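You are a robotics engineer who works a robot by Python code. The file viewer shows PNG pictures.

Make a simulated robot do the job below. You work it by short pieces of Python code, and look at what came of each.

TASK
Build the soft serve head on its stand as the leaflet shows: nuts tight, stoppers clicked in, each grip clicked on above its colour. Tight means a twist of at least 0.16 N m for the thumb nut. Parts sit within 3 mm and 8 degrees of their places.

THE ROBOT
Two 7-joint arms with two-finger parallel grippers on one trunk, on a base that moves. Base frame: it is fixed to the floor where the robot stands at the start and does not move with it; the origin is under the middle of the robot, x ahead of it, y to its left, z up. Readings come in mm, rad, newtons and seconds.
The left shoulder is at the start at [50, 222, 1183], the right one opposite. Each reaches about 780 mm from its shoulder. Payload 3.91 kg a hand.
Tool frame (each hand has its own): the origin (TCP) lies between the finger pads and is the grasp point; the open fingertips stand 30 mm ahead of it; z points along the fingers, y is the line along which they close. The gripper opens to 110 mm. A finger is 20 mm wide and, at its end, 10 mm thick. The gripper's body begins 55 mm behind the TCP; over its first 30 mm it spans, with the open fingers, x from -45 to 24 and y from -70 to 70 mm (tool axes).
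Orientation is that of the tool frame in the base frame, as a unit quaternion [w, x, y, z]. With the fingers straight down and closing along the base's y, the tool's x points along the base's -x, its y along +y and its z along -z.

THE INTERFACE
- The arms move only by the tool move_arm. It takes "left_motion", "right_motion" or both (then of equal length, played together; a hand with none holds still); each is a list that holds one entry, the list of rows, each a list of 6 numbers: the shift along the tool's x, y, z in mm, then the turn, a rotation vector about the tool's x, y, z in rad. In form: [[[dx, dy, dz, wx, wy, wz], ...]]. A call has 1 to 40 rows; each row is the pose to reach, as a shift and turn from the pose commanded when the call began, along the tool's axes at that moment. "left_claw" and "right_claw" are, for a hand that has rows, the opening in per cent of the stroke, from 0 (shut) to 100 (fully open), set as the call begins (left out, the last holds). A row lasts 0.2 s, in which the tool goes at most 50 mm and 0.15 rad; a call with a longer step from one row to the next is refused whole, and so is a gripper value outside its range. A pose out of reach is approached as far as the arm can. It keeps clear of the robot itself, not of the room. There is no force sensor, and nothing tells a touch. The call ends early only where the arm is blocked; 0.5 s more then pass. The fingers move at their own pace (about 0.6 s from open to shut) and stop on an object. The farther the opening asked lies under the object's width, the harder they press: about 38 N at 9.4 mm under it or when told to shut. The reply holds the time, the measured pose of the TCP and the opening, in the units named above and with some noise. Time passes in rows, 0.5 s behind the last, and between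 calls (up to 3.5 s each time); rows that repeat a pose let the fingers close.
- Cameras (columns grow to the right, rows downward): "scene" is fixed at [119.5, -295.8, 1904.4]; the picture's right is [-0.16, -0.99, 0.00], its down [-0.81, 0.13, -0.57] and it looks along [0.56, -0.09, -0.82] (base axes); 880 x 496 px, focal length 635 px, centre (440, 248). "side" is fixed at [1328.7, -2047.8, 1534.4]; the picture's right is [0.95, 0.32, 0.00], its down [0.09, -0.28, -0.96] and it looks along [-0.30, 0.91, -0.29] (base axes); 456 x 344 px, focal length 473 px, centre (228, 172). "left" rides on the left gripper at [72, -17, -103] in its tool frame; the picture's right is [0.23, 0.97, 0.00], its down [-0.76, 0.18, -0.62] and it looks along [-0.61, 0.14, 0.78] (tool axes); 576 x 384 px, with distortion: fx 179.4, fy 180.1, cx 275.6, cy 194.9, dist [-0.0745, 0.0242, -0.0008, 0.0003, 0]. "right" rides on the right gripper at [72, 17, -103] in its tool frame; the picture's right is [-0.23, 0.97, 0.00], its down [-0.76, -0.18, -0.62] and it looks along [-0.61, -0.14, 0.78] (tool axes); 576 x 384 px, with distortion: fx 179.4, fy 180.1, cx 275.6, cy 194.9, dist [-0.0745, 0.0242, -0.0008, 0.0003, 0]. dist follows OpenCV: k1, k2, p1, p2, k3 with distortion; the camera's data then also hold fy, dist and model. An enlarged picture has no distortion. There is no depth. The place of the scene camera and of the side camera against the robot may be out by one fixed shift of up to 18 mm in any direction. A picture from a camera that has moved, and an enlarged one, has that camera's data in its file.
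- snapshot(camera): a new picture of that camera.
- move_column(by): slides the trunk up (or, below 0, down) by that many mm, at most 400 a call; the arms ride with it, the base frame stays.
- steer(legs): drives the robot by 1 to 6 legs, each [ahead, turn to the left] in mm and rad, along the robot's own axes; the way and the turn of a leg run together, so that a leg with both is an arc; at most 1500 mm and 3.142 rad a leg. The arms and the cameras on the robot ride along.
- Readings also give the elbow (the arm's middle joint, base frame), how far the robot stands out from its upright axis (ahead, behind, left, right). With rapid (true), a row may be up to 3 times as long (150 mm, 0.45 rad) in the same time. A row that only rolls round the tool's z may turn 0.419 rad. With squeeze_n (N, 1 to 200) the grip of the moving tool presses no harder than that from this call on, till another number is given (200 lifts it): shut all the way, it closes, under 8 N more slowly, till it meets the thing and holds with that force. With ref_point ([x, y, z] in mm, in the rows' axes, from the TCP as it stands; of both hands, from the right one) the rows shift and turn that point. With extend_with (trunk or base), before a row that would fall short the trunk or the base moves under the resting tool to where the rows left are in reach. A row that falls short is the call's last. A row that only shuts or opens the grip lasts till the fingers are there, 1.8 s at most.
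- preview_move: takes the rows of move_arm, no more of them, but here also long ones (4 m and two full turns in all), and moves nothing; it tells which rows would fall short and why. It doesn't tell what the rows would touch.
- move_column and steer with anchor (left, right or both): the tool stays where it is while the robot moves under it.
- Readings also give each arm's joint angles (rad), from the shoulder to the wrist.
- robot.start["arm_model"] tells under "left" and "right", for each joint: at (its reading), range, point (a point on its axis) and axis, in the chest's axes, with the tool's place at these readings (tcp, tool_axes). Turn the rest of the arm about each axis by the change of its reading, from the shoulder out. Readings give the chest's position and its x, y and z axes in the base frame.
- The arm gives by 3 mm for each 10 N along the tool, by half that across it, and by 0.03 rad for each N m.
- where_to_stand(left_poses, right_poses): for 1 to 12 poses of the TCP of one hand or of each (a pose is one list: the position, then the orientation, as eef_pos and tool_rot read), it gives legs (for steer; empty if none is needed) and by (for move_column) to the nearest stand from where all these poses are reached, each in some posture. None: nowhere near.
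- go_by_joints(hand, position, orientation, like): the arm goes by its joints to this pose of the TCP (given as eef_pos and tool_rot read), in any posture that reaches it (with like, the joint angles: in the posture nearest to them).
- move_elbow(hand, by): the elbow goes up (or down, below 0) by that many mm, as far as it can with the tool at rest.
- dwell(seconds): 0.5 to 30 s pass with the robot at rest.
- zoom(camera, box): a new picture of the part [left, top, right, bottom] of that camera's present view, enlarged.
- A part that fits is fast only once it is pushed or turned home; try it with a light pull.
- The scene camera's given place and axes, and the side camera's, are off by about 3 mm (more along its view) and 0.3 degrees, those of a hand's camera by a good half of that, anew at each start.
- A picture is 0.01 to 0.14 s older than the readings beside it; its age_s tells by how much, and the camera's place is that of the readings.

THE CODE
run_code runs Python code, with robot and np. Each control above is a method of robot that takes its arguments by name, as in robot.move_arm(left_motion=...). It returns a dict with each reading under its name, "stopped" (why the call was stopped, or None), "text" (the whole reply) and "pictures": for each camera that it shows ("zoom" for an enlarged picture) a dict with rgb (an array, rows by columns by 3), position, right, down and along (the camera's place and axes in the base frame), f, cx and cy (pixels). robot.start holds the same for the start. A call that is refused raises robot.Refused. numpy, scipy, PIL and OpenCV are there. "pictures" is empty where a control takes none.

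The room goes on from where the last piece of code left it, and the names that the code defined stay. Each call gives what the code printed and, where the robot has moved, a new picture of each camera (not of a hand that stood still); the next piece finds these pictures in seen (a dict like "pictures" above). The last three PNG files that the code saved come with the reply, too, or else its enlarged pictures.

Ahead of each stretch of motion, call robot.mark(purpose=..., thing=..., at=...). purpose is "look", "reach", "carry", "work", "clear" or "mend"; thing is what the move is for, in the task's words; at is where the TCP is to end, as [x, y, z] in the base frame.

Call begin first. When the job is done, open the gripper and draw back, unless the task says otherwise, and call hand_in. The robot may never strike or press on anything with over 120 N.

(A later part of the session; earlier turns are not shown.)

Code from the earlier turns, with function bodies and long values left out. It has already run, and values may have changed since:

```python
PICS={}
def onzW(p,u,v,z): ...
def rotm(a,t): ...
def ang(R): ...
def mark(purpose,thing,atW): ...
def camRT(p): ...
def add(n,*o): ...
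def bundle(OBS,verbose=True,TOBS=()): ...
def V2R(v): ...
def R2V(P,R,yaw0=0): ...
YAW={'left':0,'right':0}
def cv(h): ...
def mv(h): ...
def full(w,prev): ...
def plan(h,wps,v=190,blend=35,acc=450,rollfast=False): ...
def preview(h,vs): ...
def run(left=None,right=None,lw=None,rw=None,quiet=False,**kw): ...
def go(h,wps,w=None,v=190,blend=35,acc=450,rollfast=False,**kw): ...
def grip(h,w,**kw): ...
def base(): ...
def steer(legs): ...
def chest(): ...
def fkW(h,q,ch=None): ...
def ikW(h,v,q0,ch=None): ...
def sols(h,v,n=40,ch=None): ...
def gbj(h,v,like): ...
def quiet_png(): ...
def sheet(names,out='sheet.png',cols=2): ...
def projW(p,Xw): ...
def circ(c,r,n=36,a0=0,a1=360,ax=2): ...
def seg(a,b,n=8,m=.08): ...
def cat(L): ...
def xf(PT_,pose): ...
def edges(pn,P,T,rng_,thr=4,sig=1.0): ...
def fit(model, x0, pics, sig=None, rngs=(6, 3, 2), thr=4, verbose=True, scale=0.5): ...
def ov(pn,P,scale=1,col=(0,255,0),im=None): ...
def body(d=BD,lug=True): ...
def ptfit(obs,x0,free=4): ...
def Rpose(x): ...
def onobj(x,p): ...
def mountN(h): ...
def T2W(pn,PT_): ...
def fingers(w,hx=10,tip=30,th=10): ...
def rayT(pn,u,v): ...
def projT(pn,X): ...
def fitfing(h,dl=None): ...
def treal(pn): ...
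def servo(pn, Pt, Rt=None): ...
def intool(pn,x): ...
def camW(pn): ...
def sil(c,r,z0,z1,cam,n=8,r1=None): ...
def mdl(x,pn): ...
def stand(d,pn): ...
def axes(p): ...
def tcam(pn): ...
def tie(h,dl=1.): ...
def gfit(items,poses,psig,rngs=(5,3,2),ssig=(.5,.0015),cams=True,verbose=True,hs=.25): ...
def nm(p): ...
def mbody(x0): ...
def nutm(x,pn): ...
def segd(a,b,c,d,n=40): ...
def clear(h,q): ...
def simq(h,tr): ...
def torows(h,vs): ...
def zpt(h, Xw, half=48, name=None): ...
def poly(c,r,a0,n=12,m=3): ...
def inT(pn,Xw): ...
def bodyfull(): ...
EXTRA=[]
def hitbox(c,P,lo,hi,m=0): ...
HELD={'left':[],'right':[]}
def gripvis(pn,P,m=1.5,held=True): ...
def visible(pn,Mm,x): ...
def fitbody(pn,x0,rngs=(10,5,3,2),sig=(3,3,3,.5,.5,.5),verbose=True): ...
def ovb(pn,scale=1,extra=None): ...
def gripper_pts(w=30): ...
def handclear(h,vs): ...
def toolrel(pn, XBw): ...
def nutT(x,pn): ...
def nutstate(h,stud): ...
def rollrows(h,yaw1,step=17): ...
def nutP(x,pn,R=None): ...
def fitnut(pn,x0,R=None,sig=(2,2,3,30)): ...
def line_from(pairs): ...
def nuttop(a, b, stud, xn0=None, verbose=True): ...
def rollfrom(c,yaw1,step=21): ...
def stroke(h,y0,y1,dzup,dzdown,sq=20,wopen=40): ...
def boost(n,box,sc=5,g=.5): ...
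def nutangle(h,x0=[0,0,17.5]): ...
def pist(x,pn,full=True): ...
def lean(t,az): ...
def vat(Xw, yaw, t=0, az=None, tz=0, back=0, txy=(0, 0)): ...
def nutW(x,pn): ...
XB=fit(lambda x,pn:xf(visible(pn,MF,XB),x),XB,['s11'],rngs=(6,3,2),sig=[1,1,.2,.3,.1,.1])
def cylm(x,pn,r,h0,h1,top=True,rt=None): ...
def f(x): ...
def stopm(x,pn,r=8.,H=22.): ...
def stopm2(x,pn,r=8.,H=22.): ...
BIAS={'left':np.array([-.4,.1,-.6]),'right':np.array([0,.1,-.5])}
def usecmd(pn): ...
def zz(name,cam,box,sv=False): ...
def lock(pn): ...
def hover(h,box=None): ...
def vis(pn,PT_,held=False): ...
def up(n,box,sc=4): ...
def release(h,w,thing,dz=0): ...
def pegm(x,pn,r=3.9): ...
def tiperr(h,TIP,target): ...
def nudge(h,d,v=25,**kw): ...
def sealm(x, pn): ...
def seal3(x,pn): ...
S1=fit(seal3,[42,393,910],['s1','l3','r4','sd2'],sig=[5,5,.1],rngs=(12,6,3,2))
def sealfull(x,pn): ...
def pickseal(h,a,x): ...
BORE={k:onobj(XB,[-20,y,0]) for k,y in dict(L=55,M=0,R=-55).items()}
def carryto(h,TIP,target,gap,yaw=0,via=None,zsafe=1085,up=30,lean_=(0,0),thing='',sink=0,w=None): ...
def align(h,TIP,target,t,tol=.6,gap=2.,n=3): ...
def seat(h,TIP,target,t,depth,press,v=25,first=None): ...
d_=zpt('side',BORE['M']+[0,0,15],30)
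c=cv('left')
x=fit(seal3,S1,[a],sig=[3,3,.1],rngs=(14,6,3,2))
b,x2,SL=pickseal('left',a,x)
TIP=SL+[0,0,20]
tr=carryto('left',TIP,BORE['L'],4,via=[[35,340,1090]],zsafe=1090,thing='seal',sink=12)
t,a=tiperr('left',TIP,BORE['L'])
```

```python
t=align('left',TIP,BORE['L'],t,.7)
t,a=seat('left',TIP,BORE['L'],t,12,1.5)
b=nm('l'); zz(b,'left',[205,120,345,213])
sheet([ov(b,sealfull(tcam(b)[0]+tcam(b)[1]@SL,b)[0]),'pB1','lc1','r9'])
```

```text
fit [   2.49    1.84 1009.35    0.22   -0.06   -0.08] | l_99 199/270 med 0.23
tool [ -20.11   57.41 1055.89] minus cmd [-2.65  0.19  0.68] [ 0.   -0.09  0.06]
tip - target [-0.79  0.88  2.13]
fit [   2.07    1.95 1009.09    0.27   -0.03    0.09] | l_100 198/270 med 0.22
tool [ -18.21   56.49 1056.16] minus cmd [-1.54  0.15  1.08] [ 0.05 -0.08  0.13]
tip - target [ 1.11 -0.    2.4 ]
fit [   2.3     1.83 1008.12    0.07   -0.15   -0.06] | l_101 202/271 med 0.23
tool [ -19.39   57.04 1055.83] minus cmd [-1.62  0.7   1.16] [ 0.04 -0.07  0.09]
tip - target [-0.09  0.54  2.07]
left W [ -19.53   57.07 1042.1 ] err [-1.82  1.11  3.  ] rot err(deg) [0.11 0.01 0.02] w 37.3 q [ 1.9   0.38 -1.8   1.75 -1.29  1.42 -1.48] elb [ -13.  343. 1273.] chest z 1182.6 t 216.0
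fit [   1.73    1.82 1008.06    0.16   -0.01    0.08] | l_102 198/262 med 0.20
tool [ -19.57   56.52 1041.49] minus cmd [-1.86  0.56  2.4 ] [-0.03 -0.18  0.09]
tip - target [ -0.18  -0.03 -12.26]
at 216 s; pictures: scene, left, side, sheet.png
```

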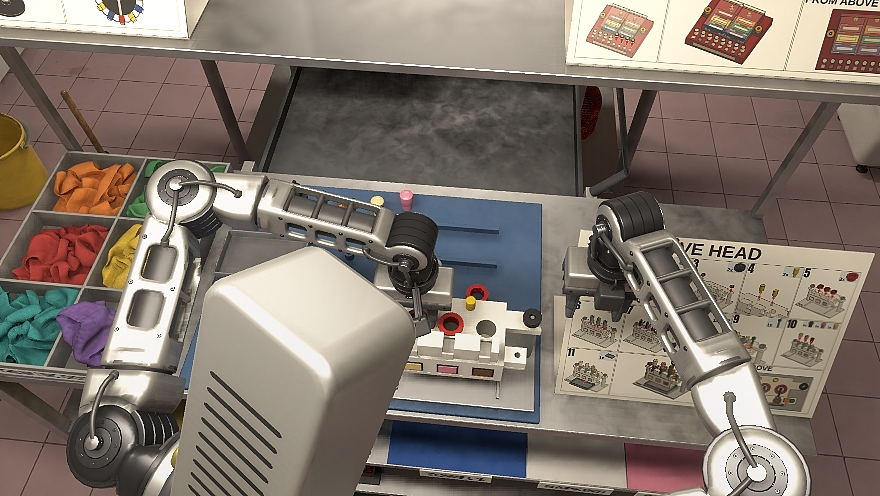

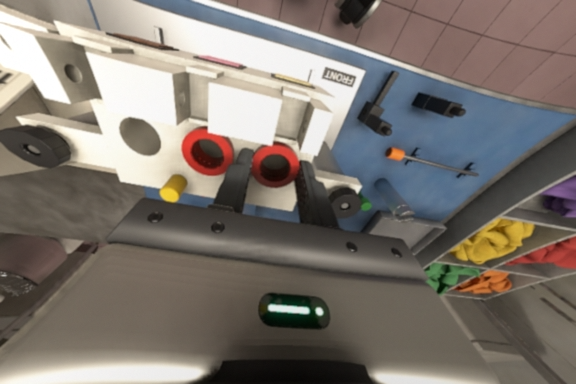

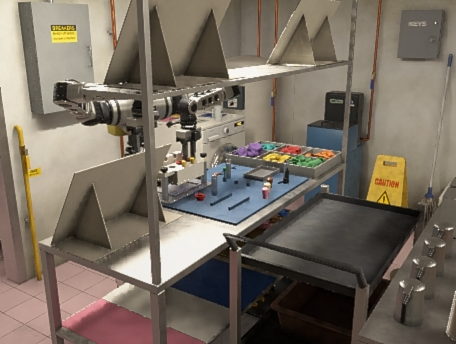

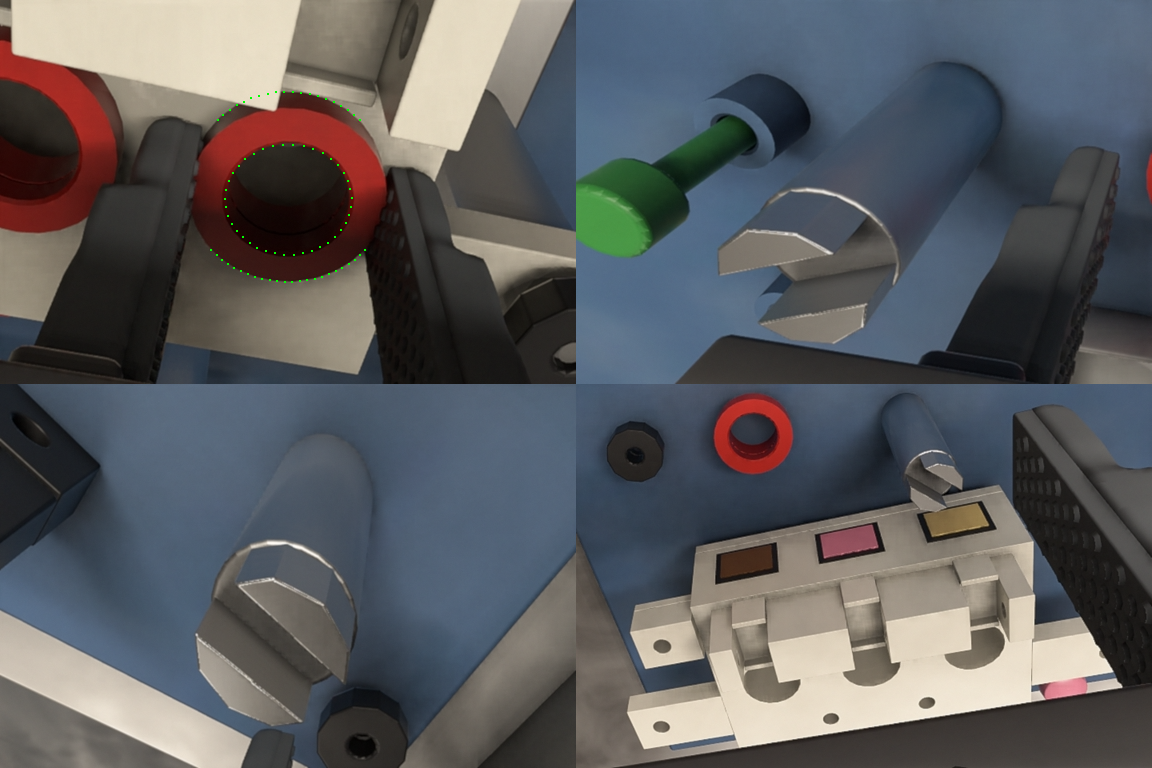

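```python
EXTRA.append(([-40,35,0],[0,75,8]))
pts=np.array([onzW('lc1',u,v,975.5)[:2] for u,v in[(238,203),(275,195),(325,220),(349,267),(346,297),(196,251),(199,285),(230,327),(275,340),(302,337)]]); cen=pts.mean(0)
dirv=(pts[4]-pts[0])+(pts[9]-pts[5]); an=np.arctan2(dirv[1],dirv[0]); print(cen,np.degrees(an)); print(((pts-cen)@rotm([0,0,1],an)[:2,:2]).round(1))
pts=np.array([onzW('pB1',u,v,975.5)[:2] for u,v in[(144,275),(143,249),(172,231),(222,232),(257,253),(183,323),(204,337),(254,344),(287,329),(290,304)]]); cen=pts.mean(0)
dirv=(pts[4]-pts[0])+(pts[9]-pts[5]); an=np.arctan2(dirv[1],dirv[0]); print(cen,np.degrees(an)); print(((pts-cen)@rotm([0,0,1],an)[:2,:2]).round(1))
pts=np.array([onzW('s2',u,v,975.5)[:2] for u,v in[(262,408),(301,445),(285,393),(325,428)]]); cen=pts.mean(0); dirv=pts[1]-pts[0]+pts[3]-pts[2]; print(cen,np.degrees(np.arctan2(dirv[1],dirv[0])))
```

```text
[256.29 393.15] 78.54933123292183
[[ -9.5   4.9]
 [ -6.6   9.3]
 [  0.1  11.5]
 [  6.9   9. ]
 [  9.8   5.2]
 [-10.1  -4.9]
 [ -7.1  -9.2]
 [  0.2 -12. ]
 [  6.8  -8.7]
 [  9.5  -5.1]]
[ 38.17 258.62] 114.80575421889762
[[ -9.6   5. ]
 [ -6.5   9.3]
 [  0.   11.3]
 [  7.4   9.5]
 [ 10.5   5. ]
 [ -9.8  -5. ]
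 [ -8.2  -8.5]
 [ -0.7 -11.7]
 [  6.8  -9.8]
 [ 10.2  -5.1]]
[114.27  41.53] -131.2602482056197
at 216 s; pictures: none, as the robot has not moved
```

```python
PRONG=np.array([[-9.9,5],[-7,9.2],[0,11.6],[7,9.2],[9.9,5]])
def pistm(x,pn,top=True,body=True):
    # x: cx,cy,ztop,slot angle
    cam=camW(pn); L=[]
    if top and PICS[pn]['cam']!='side':
        for s in(1,-1):
            V=[np.r_[p*[1,s],0] for p in PRONG]; L+=[seg(V[0],V[4],12)]+[seg(V[i],V[i+1],3,.2) for i in range(4)]
        L=[xf(cat(L),x[:4])]
    if body: L.append(sil(x[:2],12,x[2]-80,x[2]-18,cam,14))
    return cat(L)
PB=fit(pistm,[38,259,975.5,114.8],['pB1','s1','r4','sd2'],sig=[3,3,1,5],rngs=(8,4,2))
PC=fit(pistm,[256.2,393.5,975.5,78.5],['lc1','s3','sd9'],sig=[3,3,1,5],rngs=(8,4,2))
PR=fit(pistm,[114,41.5,975.5,48.7],['s2','r9','r6','sd5','l5'],sig=[3,3,1,5],rngs=(8,4,2))
for u,v in [(310,213),(484,227)]: pass
xt=[-0.51,2.03,1010.83,0.24,0.04,-7.98]
print('bore depth',fit(lambda x,pn:xf(circ([-20,0,-x[0]],16,14,-35,35),xt),[50],['s8'],rngs=(14,6,3)))
SR=np.array([101.7,-35.8,910.])
release('left',44,'seal'); HELD['left']=[]
mark('reach','seal',SR+[0,0,24])
c=cv('left')
trL=plan('left',[c+[0,0,45,0,0,0],[PB[0]-5,PB[1]-10,1080,-28],[PB[0],PB[1],1025,-30]],blend=[15,40,0],v=[120,220,120])
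c=cv('right')
trR=plan('right',[[40,-90,1110,-180,0,0],[SR[0],SR[1],1070],[SR[0],SR[1],960]],blend=[40,35,0],v=[200,200,140]); trR=[c]*3+trR
print(handclear('right',trR)); preview('right',trR); preview('left',trL)
sheet([ov('pB1',pistm(PB,'pB1')[0]),ov('lc1',pistm(PC,'lc1')[0]),ov('r9',pistm(PR,'r9')[0])])
```

```text
fit [ 37.49 259.33 976.03 114.35] | pB1 34/76 med 1.00; s1 35/76 med 0.87; r4 42/76 med 0.89; sd2 10/28 med 0.32
fit [256.82 393.12 974.57  78.37] | lc1 37/76 med 0.72; s3 7/76 med 1.78; sd9 24/28 med 0.34
fit [114.75  41.97 974.83  47.48] | s2 60/76 med 0.33; r9 65/76 med 0.32; r6 54/76 med 0.25; sd5 27/28 med 0.25; l5 46/76 med 0.43
fit [51.] | s8 14/14 med 0.11
bore depth [51.]
[(99, 85), (99, 85), (99, 85), (95, 82), (83, 76), (63, 70), (46, 78), (41, 91), (56, 107), (74, 125), (83, 133), (84, 133), (84, 137), (85, 144), (86, 147)]
preview right every row is in reach
preview left every row is in reach
at 217 s; pictures: scene, left, side, sheet.png
```

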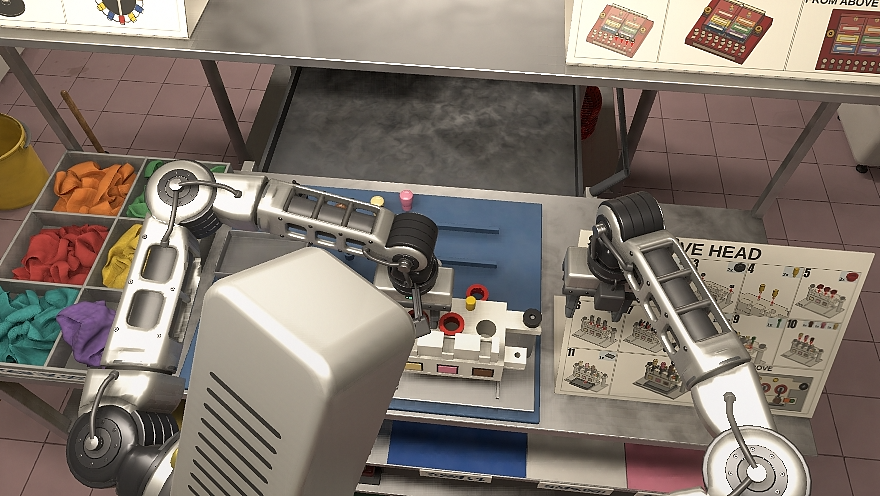

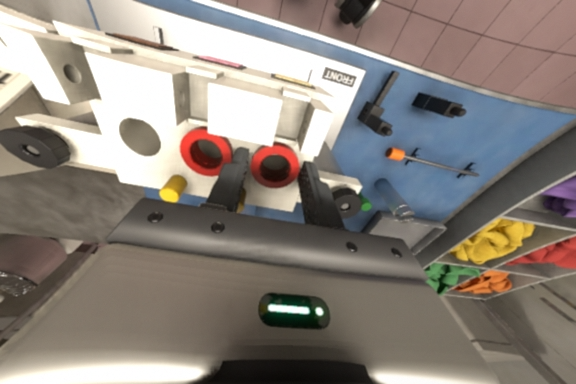

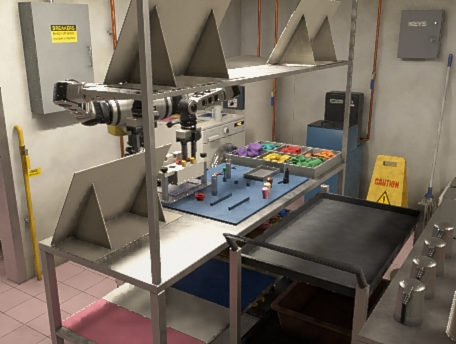

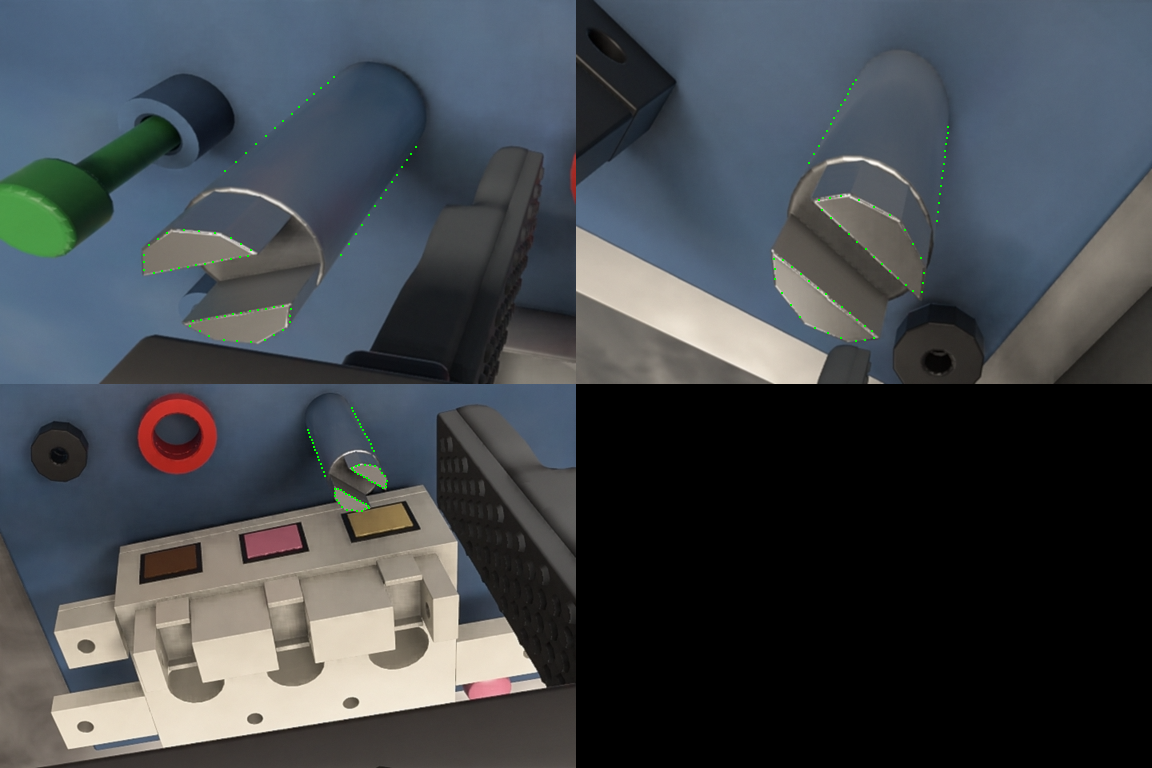

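```python
run(left=trL,right=trR,lw=44,rw=54)
a=zpt('right',SR,70); x=fit(seal3,SR,[a],sig=[3,3,.1],rngs=(14,6,3,2))
assert np.linalg.norm(x[:2]-SR[:2])<4
pr1=zpt('right',PR[:3]-[0,0,20],70)
b,x2,SL=pickseal('right',a,x)
TIP=SL+[0,0,20]; BIAS['right']=np.array([0,0,0.])
tr=carryto('right',TIP,BORE['R'],4,yaw=-180,via=[[95,-42,1092]],zsafe=1092,thing='seal',sink=12)
print(handclear('right',tr)); run(right=tr); HELD['right']=[([-21,-21,22],[21,21,44])]
t,a=tiperr('right',TIP,BORE['R'])
sheet([ov(b,sealfull(x2,b)[0]),ovb(a)])
```

```text
left W [  36.5   259.88 1025.6 ] err [-0.99  0.55  0.6 ] rot err(deg) [-0.23  0.03 -0.09] w 44.6 q [ 1.88  1.07 -1.82  2.02 -1.43  1.52 -2.39] elb [ -64.  532. 1228.] chest z 1183.1 t 220.7
right W [103.32 -36.08 960.9 ] err [ 1.62 -0.28  0.9 ] rot err(deg) [-0.07 -0.36  0.13] w 54.0 q [ 1.66 -0.03 -1.93  0.83 -1.26  1.37  0.46] elb [-161. -145. 1201.] chest z 1183.1 t 220.7
fit [103.84 -35.56 911.27] | r_104 37/60 med 0.44
[ -1.16  -0.15 -25.97   0.     0.     0.  ]
right W [100.2  -34.84 934.6 ] err [-0.35  1.11  0.57] rot err(deg) [-0.2  -0.26  0.13] w 54.0 q [ 1.62 -0.03 -1.94  0.84 -1.28  1.32  0.47] elb [-157. -144. 1188.] chest z 1183.1 t 221.8
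right W [100.22 -34.93 934.5 ] err [-0.32  1.01  0.47] rot err(deg) [-0.2  -0.26  0.13] w 38.5 q [ 1.62 -0.03 -1.94  0.84 -1.28  1.32  0.47] elb [-157. -144. 1188.] chest z 1183.1 t 222.8
fit [103.33 -33.97 910.5 ] | r_106 58/84 med 0.29
seal in tool [ 0.74 -0.08 24.01]
[(88, 153), (85, 145), (83, 137), (81, 129), (78, 127), (74, 119), (80, 106), (92, 104), (95, 100), (90, 94), (87, 92)]
right W [ -18.44  -52.09 1058.2 ] err [0.56 0.91 1.2 ] rot err(deg) [-0.2  -0.26  0.13] w 38.5 q [ 1.98  0.37 -1.9   1.62 -1.19  1.39  0.81] elb [-233. -244. 1292.] chest z 1183.6 t 225.5
fit [   2.4     2.4  1008.95    0.13    0.11   -0.1 ] | r_107 130/136 med 0.14
tool [ -18.93  -51.63 1056.92] minus cmd [ 0.07  1.37 -0.08] [-0.27 -0.29  0.07]
tip - target [0.75 1.58 3.69]
at 225 s; pictures: scene, right, left, side, sheet.png
```

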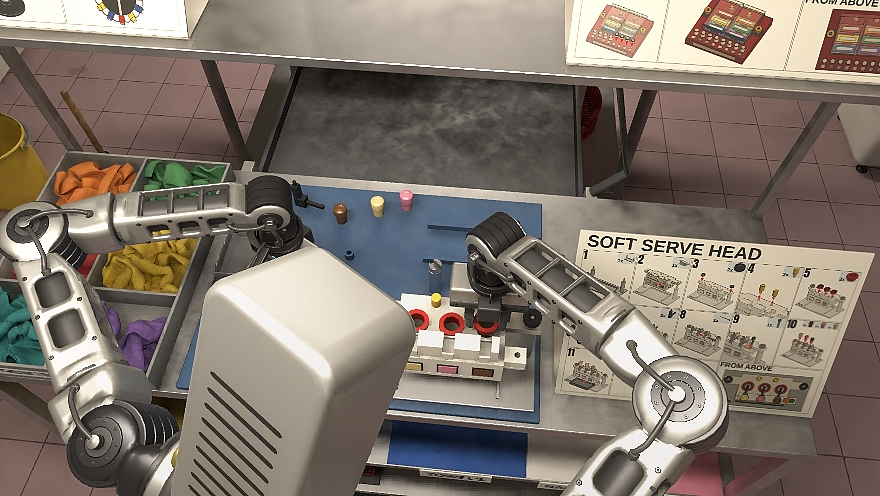

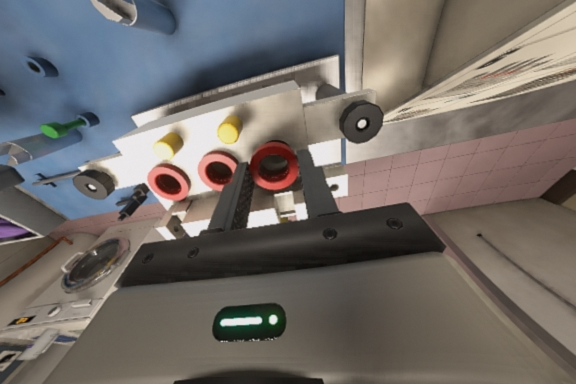

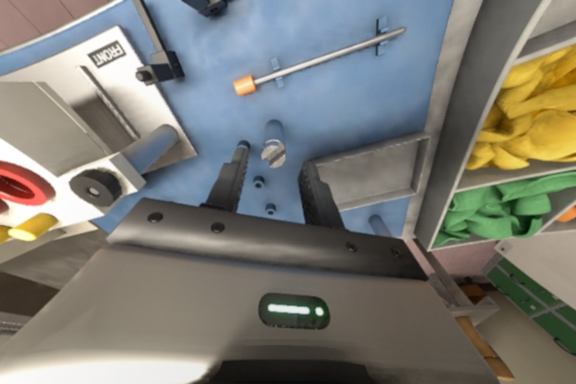

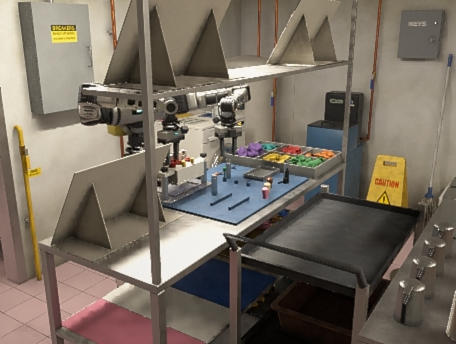

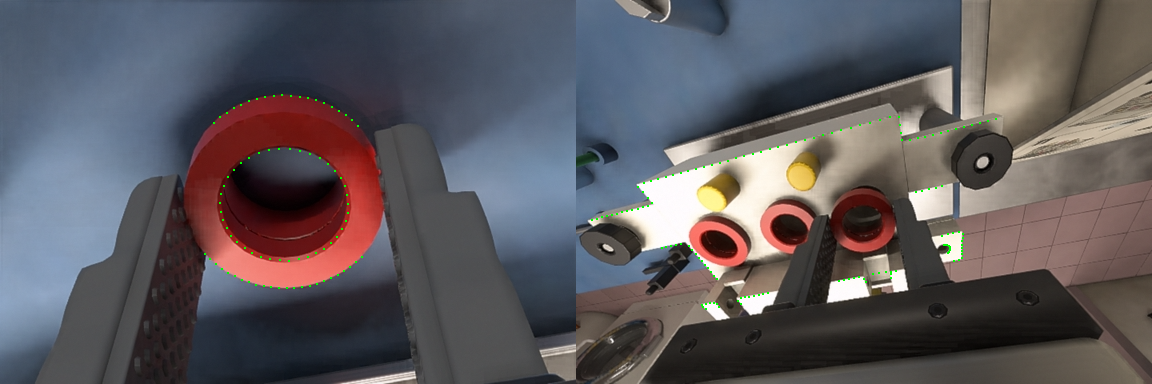

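```python
t=align('right',TIP,BORE['R'],t,.7,n=2)
t,a=seat('right',TIP,BORE['R'],t,12,1.5)
assert t[2]<-11
b=nm('r'); zz(b,'right',[205,120,345,213]); x3=fit(sealfull,tcam(b)[0]+tcam(b)[1]@SL,[b],sig=[1,1,1]); print('seal top - bore',x3-BORE['R'])
release('right',44,'seal'); HELD['right']=[]; EXTRA.append(([-40,-75,0],[0,-35,8]))
mark('reach','piston',PR[:3]+[0,0,8])
c=cv('right')
tr=plan('right',[c+[0,0,45,0,0,0],[PR[0]-12,PR[1]-8,1072,-140],[PR[0],PR[1],1020,-138]],blend=[15,35,0],v=[120,220,120])
preview('right',tr+[np.r_[PR[:2],983,-138,0,0]]); print(simq('right',tr+[np.r_[PR[:2],983,-138,0,0]])[-1])
```

```text
fit [   1.75    1.35 1009.01    0.19    0.1    -0.05] | r_108 126/132 med 0.16
tool [ -19.89  -53.94 1054.7 ] minus cmd [-0.15  0.64 -0.62] [-0.18 -0.31  0.02]
tip - target [-0.2  -0.66  1.46]
right W [ -19.11  -52.68 1041.9 ] err [0.49 1.44 1.55] rot err(deg) [-0.2  -0.26  0.13] w 38.5 q [ 1.96  0.37 -1.92  1.64 -1.22  1.36  0.81] elb [-225. -245. 1284.] chest z 1183.6 t 227.1
fit [   2.67    1.59 1010.34    0.18    0.16    0.  ] | r_109 87/92 med 0.11
tool [ -19.67  -52.72 1041.02] minus cmd [-0.06  1.4   0.67] [-0.32 -0.33  0.08]
tip - target [  0.05   0.46 -12.22]
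fit [ -18.91  -52.77 1016.81] | r_110 54/84 med 0.27
seal top - bore [-0.2   0.56  7.58]
preview right every row is in reach
[ 1.64 -0.28 -1.86  0.57 -1.27  1.46 -0.26]
at 228 s; pictures: scene, right, side, 404_zoom.png, 406_zoom.png, 407_zoom.png
```

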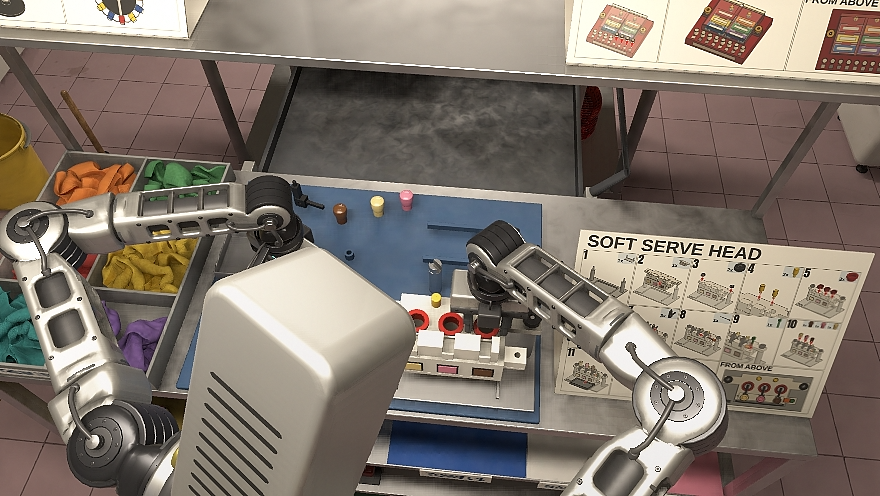

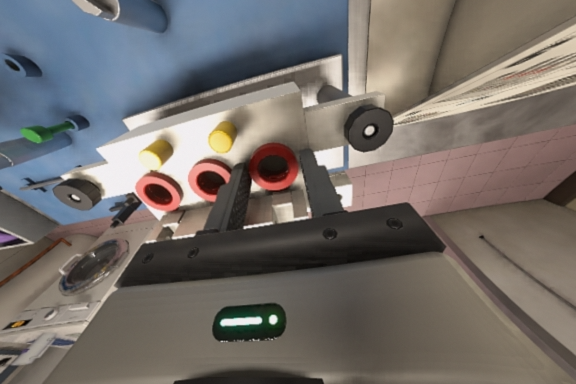

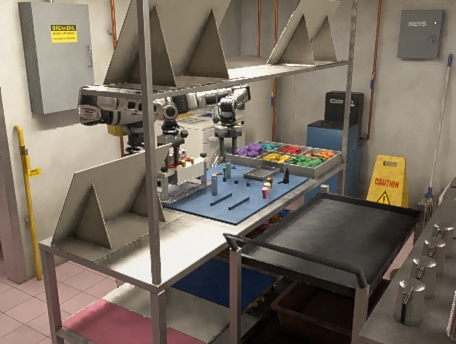

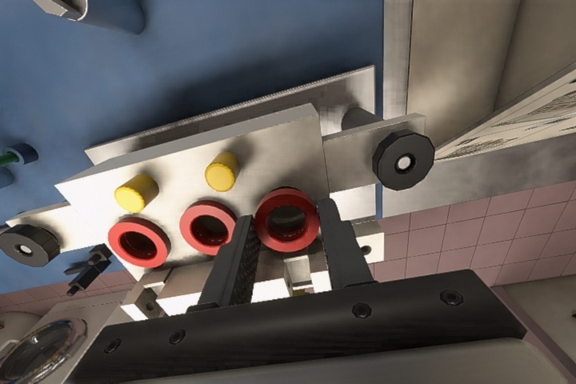

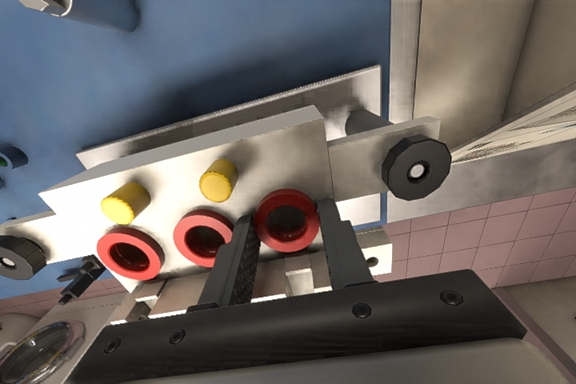

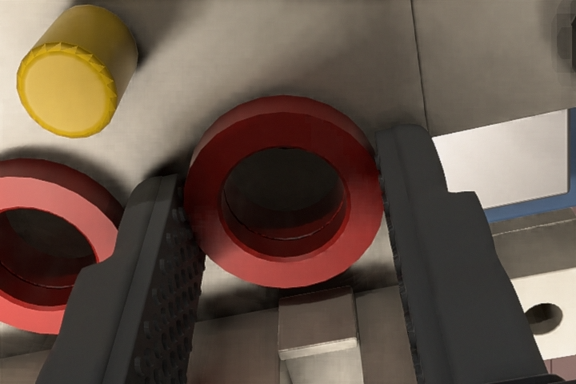

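```python
run(right=tr,rw=40)
def pickpiston(h,P0):
    a=zpt(h,P0[:3]-[0,0,15],60); x=fit(pistm,P0,[a],sig=[3,3,.3,5],rngs=(14,8,4,2))
    assert np.linalg.norm(x[:2]-P0[:2])<4.5
    vg=servo(a,[x[0],x[1],x[2]+8.5]); print(vg-cv(h))
    go(h,[vg],v=80); grip(h,0,squeeze_n=200)
    b=nm(h[0]); zz(b,h,[215,110,335,200])
    def pm(x,pn):
        PT_=pistm(x,pn,body=False); az=np.degrees(np.arctan2(x[1]-camW(pn)[1],x[0]-camW(pn)[0]))+180
        return cat([PT_,circ([x[0],x[1],x[2]-84.3],11.7,14,az-70,az+70)])
    x2=fit(pm,[x[0],x[1],975.2,x[3]],[b],sig=[3,3,.5,5],rngs=(14,8,4,2))
    P,R=tcam(b); top=inT(b,x2); tip=inT(b,x2[:3]-[0,0,84.7]); rel=x2[3]-R2V(P,R,YAW[h])[3]
    print('top',top,'tip',tip,'slot - yaw',rel)
    sheet([ov(a,pistm(x,a)[0]),ov(b,pm(x2,b)[0])]); return top,tip,rel
TOP,TIP,REL=pickpiston('right',PR)
```

```text
right W [ 114.88   44.06 1020.9 ] err [0.13 2.09 0.9 ] rot err(deg) [-0.26 -0.01  0.13] w 40.5 q [ 1.71 -0.28 -1.82  0.56 -1.26  1.53 -0.26] elb [-154.  -68. 1212.] chest z 1183.6 t 230.5
fit [114.95  41.97 975.58  48.49] | r_111 62/76 med 0.30
[  0.28  -2.27 -36.25   0.     0.     0.  ]
right W [115.07  41.   984.6 ] err [0.04 1.31 0.85] rot err(deg) [-0.26 -0.01  0.13] w 40.5 q [ 1.64 -0.28 -1.85  0.56 -1.29  1.48 -0.26] elb [-149.  -71. 1197.] chest z 1183.6 t 231.8
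right W [115.27  40.64 984.7 ] err [0.24 0.95 0.95] rot err(deg) [0.2  0.11 0.02] w 22.9 q [ 1.64 -0.28 -1.84  0.56 -1.28  1.47 -0.27] elb [-151.  -73. 1198.] chest z 1183.6 t 232.4
fit [116.44  41.54 975.64  46.74] | r_112 42/62 med 0.48
top [-0.74 -0.13  8.97] tip [-0.79  0.12 93.67] slot - yaw 184.74411776644484
at 232 s; pictures: scene, right, side, sheet.png
```

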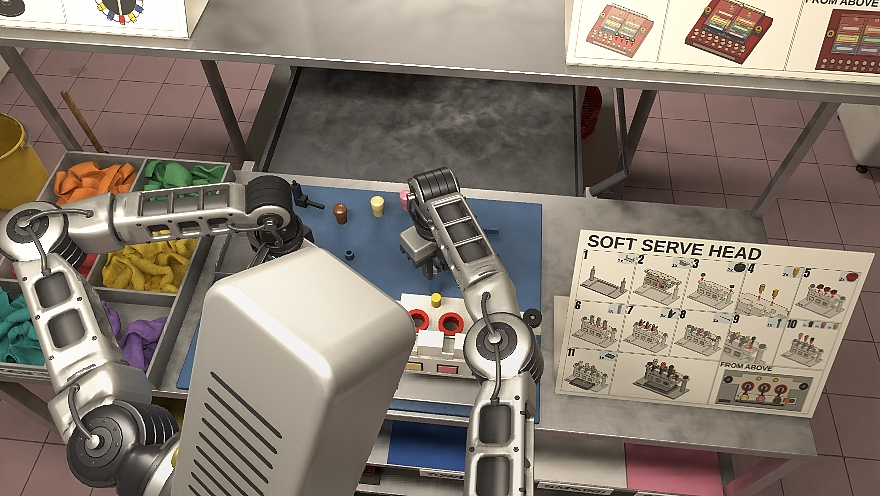

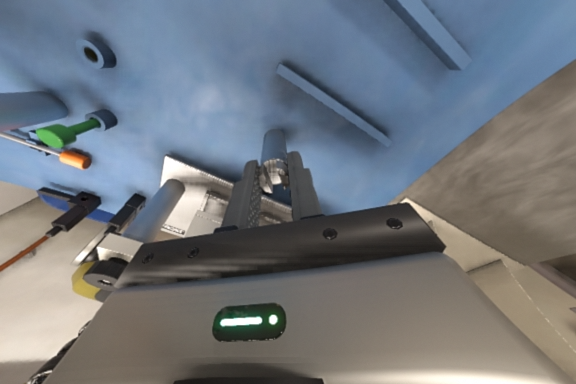

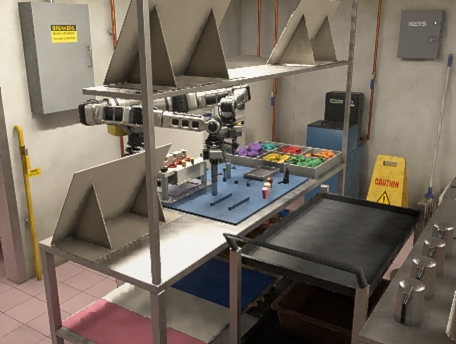

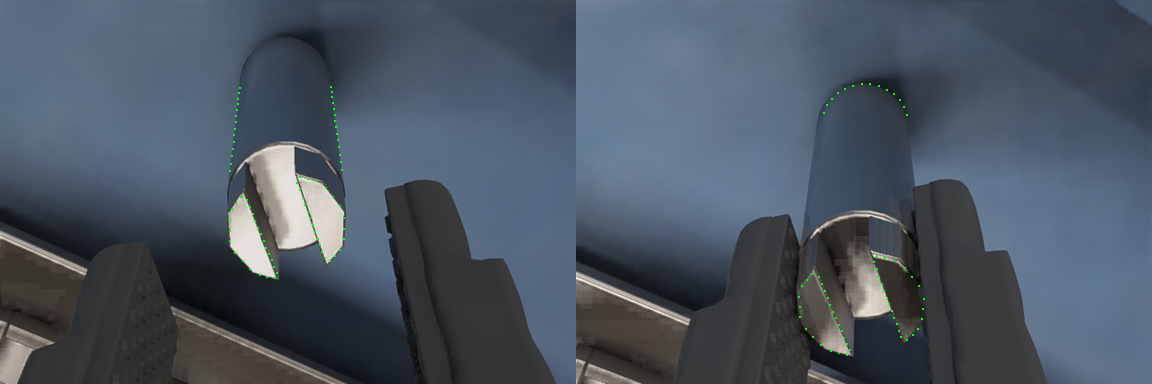

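```python
zz('s12','scene',[400,285,555,375]); SEAL={}
for k in 'MR': SEAL[k]=BORE[k]+[0,0,8]
SEAL['R']=x3.copy(); SEAL['R'][2]=BORE['R'][2]+8
yw=XB[3]-REL; v=np.r_[0,0,0,yw,0,0]; R=V2R(v); BIAS['right']=np.array([-.1,1.,.3]); v[:3]=SEAL['R']+[0,0,5]-R@TIP-BIAS['right']
mark('carry','piston',v[:3]-[0,0,64]); c=cv('right')
tr=plan('right',[c+[-2,0,40,0,0,0],[80,10,1138,-150],np.r_[v[:2],1138,v[3:]],v],blend=[20,35,12,0],v=[100,200,200,70])
preview('right',tr); print(min(handclear('right',tr))); run(right=tr)
HELD['right']=[([-13,-13,8],[13,13,94])]
t,a=tiperr('right',TIP,SEAL['R'])
def pbot(x,pn):
    cam=camW(pn); az=np.degrees(np.arctan2(x[1]-cam[1],x[0]-cam[0]))+180
    L=[circ([x[0],x[1],x[2]+.3],11.7,16,az-65,az+65)]
    if PICS[pn]['cam']=='side': L.append(sil(x[:2],12,x[2]+3,x[2]+25,cam,10))
    return cat(L)
def pistcheck(h,TIP,k,side=True):
    P,R=tcam(PICS[a]); b=nm(h[0]); zz(b,h,[225,100,325,167]); d_=zpt('side',SEAL[k]+[0,0,15],30)
    xp=fit(pbot,P+R@TIP,[b,d_] if side else [b],sig=[1,1,.5],rngs=(5,3,2)); az=np.degrees(np.arctan2(*(SEAL[k]-camW(b))[1::-1]))+180
    sm=lambda x,pn:cat([circ(x,12.8,20,az-55,az+55),circ(x,20.05,20,az-50,az+50)])
    xs=fit(sm,SEAL[k],[b],sig=[1,1,.05],rngs=(6,3,2))
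    print('tip in tool',inT(b,xp),'tip - seal',xp-xs,'seal - bore',xs-BORE[k])
    sheet([ovb(a),ov(b,np.r_[pbot(xp,b)[0],sm(xs,b)[0]]),ov(d_,pbot(xp,d_)[0])]); return inT(b,xp),xs,xp-xs
TIP2,SC,t=pistcheck('right',TIP,'R')
```

```text
preview right every row is in reach
(110, 113)
right W [ -17.55  -53.1  1116.2 ] err [0.46 0.62 0.6 ] rot err(deg) [ 0.26 -0.32  0.29] w 22.8 q [ 2.06  0.37 -1.83  1.55 -1.11  1.51  0.84] elb [-239. -240. 1315.] chest z 1183.3 t 235.8
fit [   2.11    1.68 1009.86    0.18    0.19   -0.08] | r_113 162/177 med 0.13
tool [ -18.65  -51.92 1115.69] minus cmd [-0.64  1.79  0.08] [-0.11 -0.38  0.25]
tip - target [0.08 0.6  4.78]
fit [ -18.63  -51.6  1022.29] | r_114 15/16 med 0.58; s_115 23/36 med 0.28
fit [ -17.95  -52.9  1017.24] | r_114 26/40 med 0.62
tip in tool [-0.63 -0.46 93.39] tip - seal [-0.68  1.29  5.05] seal - bore [0.76 0.44 8.  ]
at 236 s; pictures: scene, right, side, sheet.png
```

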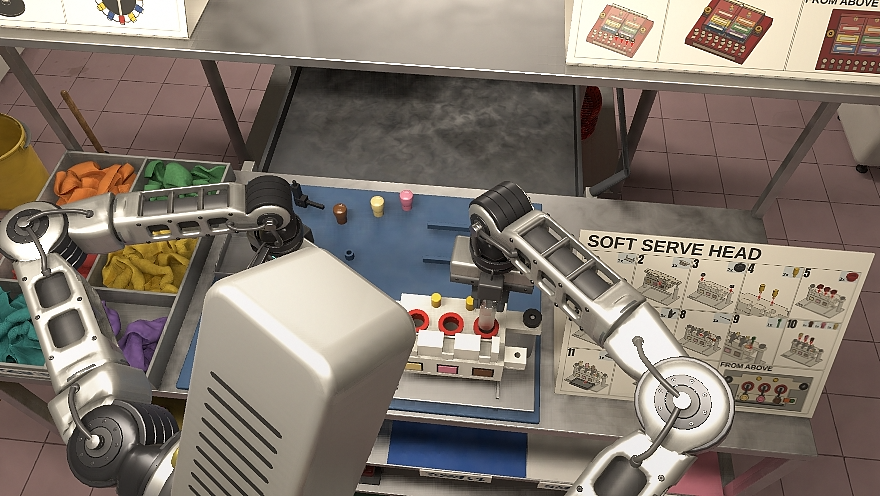

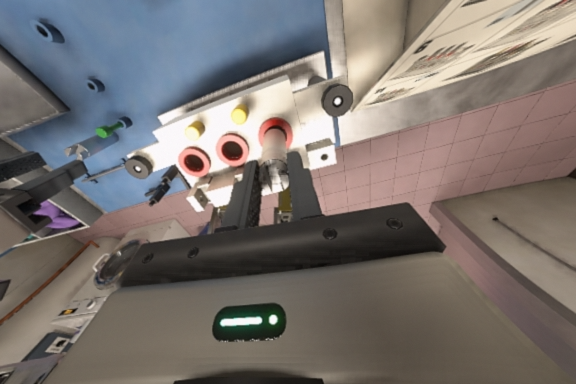

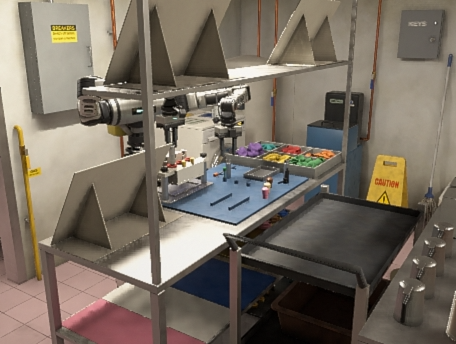

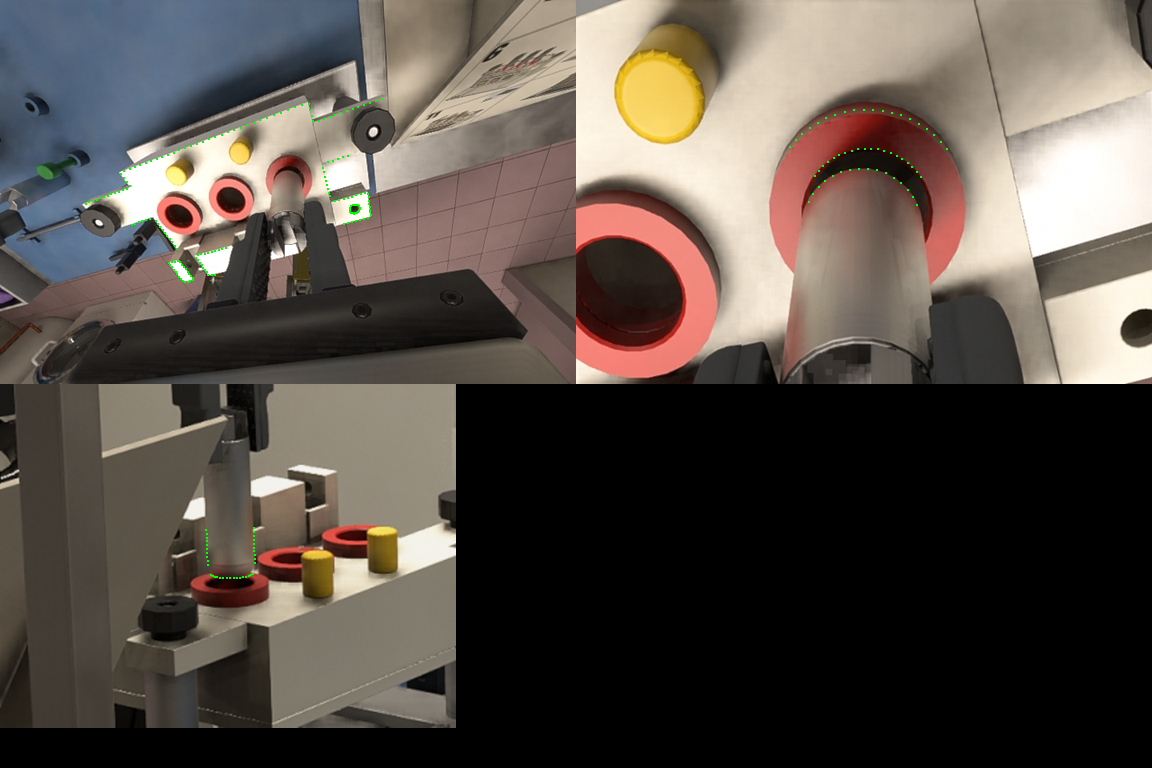

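```python
def pistin(h,TIP,SC,t):
    t,a_=seat(h,TIP,SC,t,7,0,v=25)
    if t[2]>-5.5: print('did not enter'); return False
    c=cv(h); go(h,[c+[-t[0]*.5,-t[1]*.5,-(59+t[2])-1.5,0,0,0]],v=55)
    t,a_=tiperr(h,TIP,SC); return a_
a=pistin('right',TIP2,SC,t*[1,1,1])
b=nm('r'); zz(b,'right',[205,110,345,203]); P,R=tcam(b)
x=fit(lambda x,pn:pistm(x,pn,body=False),np.r_[P+R@TOP,0],[b],sig=[1,1,.5,5],rngs=(8,4,2)); print('top - bore',x[:3]-BORE['R'],'slot',x[3]-XB[3])
d_=zpt('side',SEAL['R']+[0,0,15],30); sheet([ov(b,pistm(x,b,body=False)[0]),d_])
```

```text
right W [ -17.97  -53.1  1102.9 ] err [-0.43  1.52 -0.65] rot err(deg) [ 0.14 -0.33  0.29] w 22.8 q [ 2.05  0.37 -1.84  1.57 -1.13  1.49  0.85] elb [-237. -238. 1308.] chest z 1183.3 t 236.8
fit [   2.03    2.86 1008.83    0.08    0.38   -0.05] | r_116 179/185 med 0.13
tool [ -18.06  -52.73 1102.63] minus cmd [-0.52  1.89 -0.93] [-0.16 -0.26  0.26]
tip - target [-0.27  0.41 -8.01]
right W [ -18.17  -53.88 1052.7 ] err [-0.77  0.94  1.64] rot err(deg) [ 0.25 -0.21  0.29] w 22.8 q [ 1.96  0.38 -1.89  1.62 -1.21  1.39  0.88] elb [-230. -246. 1286.] chest z 1183.3 t 238.3
fit [   1.62    2.39 1009.51    0.11    0.13   -0.03] | r_117 123/126 med 0.17
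tool [ -17.8   -54.5  1051.64] minus cmd [-0.4   0.33  0.58] [-0.03 -0.21  0.24]
tip - target [ -0.1   -1.15 -58.99]
fit [ -18.16  -54.4  1042.95    0.88] | r_118 42/48 med 0.25
top - bore [ 0.55 -1.07 33.72] slot 0.6977460069150772
at 238 s; pictures: scene, right, side, sheet.png
```

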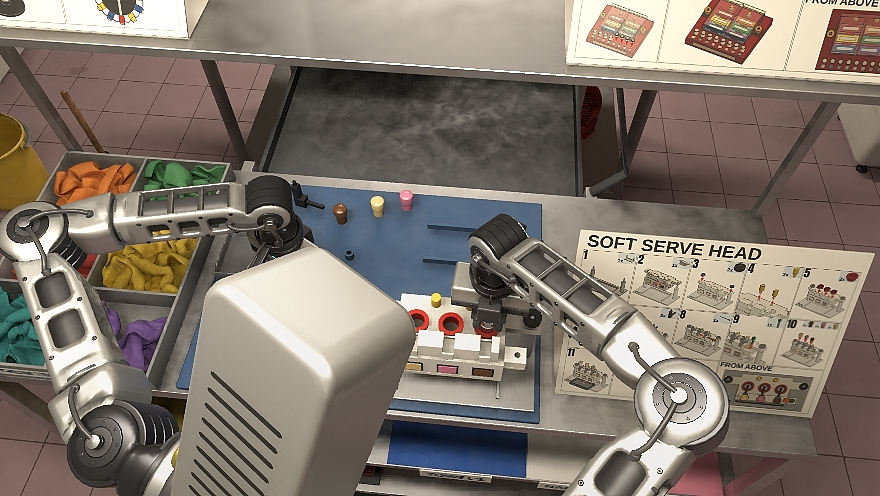

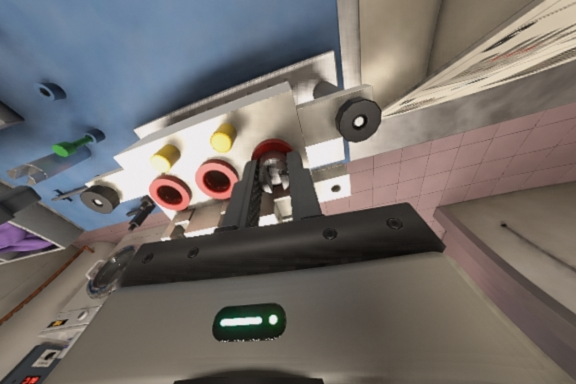

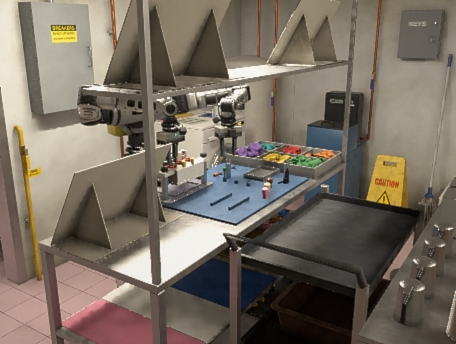

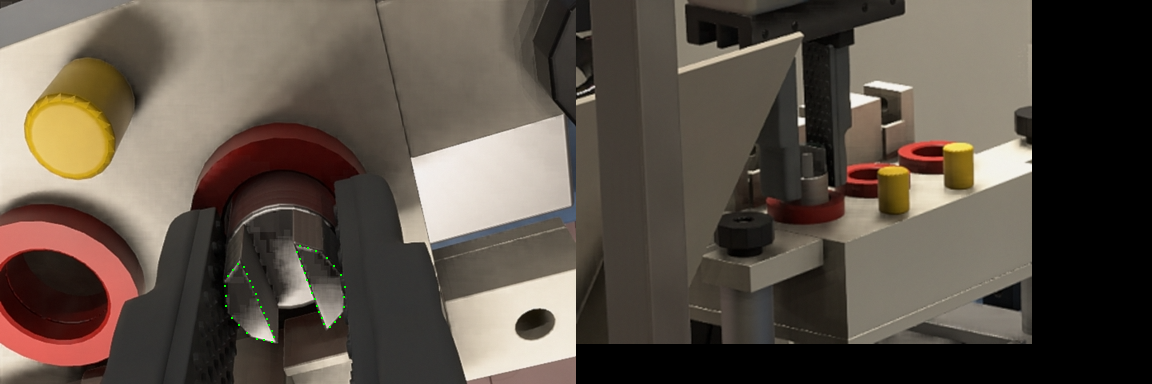

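```python
release('right',36,'piston'); HELD['right']=[]; EXTRA.append(([-32,-67,0],[-8,-43,34]))
mark('clear','piston',[-25,-205,1130])
c=cv('right'); tr=plan('right',[c+[0,0,45,0,0,0],[-25,-205,1130,-180]],blend=[25,0],v=[120,200]); print(min(handclear('right',tr)))
run(right=tr)
mark('reach','piston',PB[:3]+[0,0,8])
TOP,TIP,REL=pickpiston('left',np.r_[PB[:2]+[.7,0],975.4,PB[3]])
```

```text
(87, 78)
right W [ -23.88 -206.12 1129.7 ] err [ 1.12 -1.12 -0.3 ] rot err(deg) [ 0.37 -0.18  0.13] w 35.7 q [ 2.06  0.66 -1.86  1.45 -1.19  1.63  0.4 ] elb [-296. -302. 1293.] chest z 1183.8 t 240.9
fit [ 38.33 259.64 975.27 114.75] | l_120 56/76 med 0.34
[  1.75  -1.94 -40.5    0.     0.     0.  ]
left W [ 40.51 257.63 984.5 ] err [1.27 0.24 0.  ] rot err(deg) [-0.1   0.13 -0.09] w 44.6 q [ 1.78  1.05 -1.86  2.01 -1.51  1.44 -2.38] elb [ -57.  527. 1210.] chest z 1183.8 t 242.1
left W [ 40.  257.6 986.2] err [0.76 0.21 1.7 ] rot err(deg) [-0.21  0.14 -0.09] w 23.0 q [ 1.78  1.05 -1.86  2.01 -1.51  1.44 -2.38] elb [ -57.  527. 1210.] chest z 1183.8 t 242.7
fit [ 37.67 258.34 974.94 114.61] | l_121 40/62 med 0.46
top [ 1.29 -0.07 10.36] tip [ 1.1   0.12 95.06] slot - yaw 144.7376304487572
at 243 s; pictures: scene, right, left, side, sheet.png
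```

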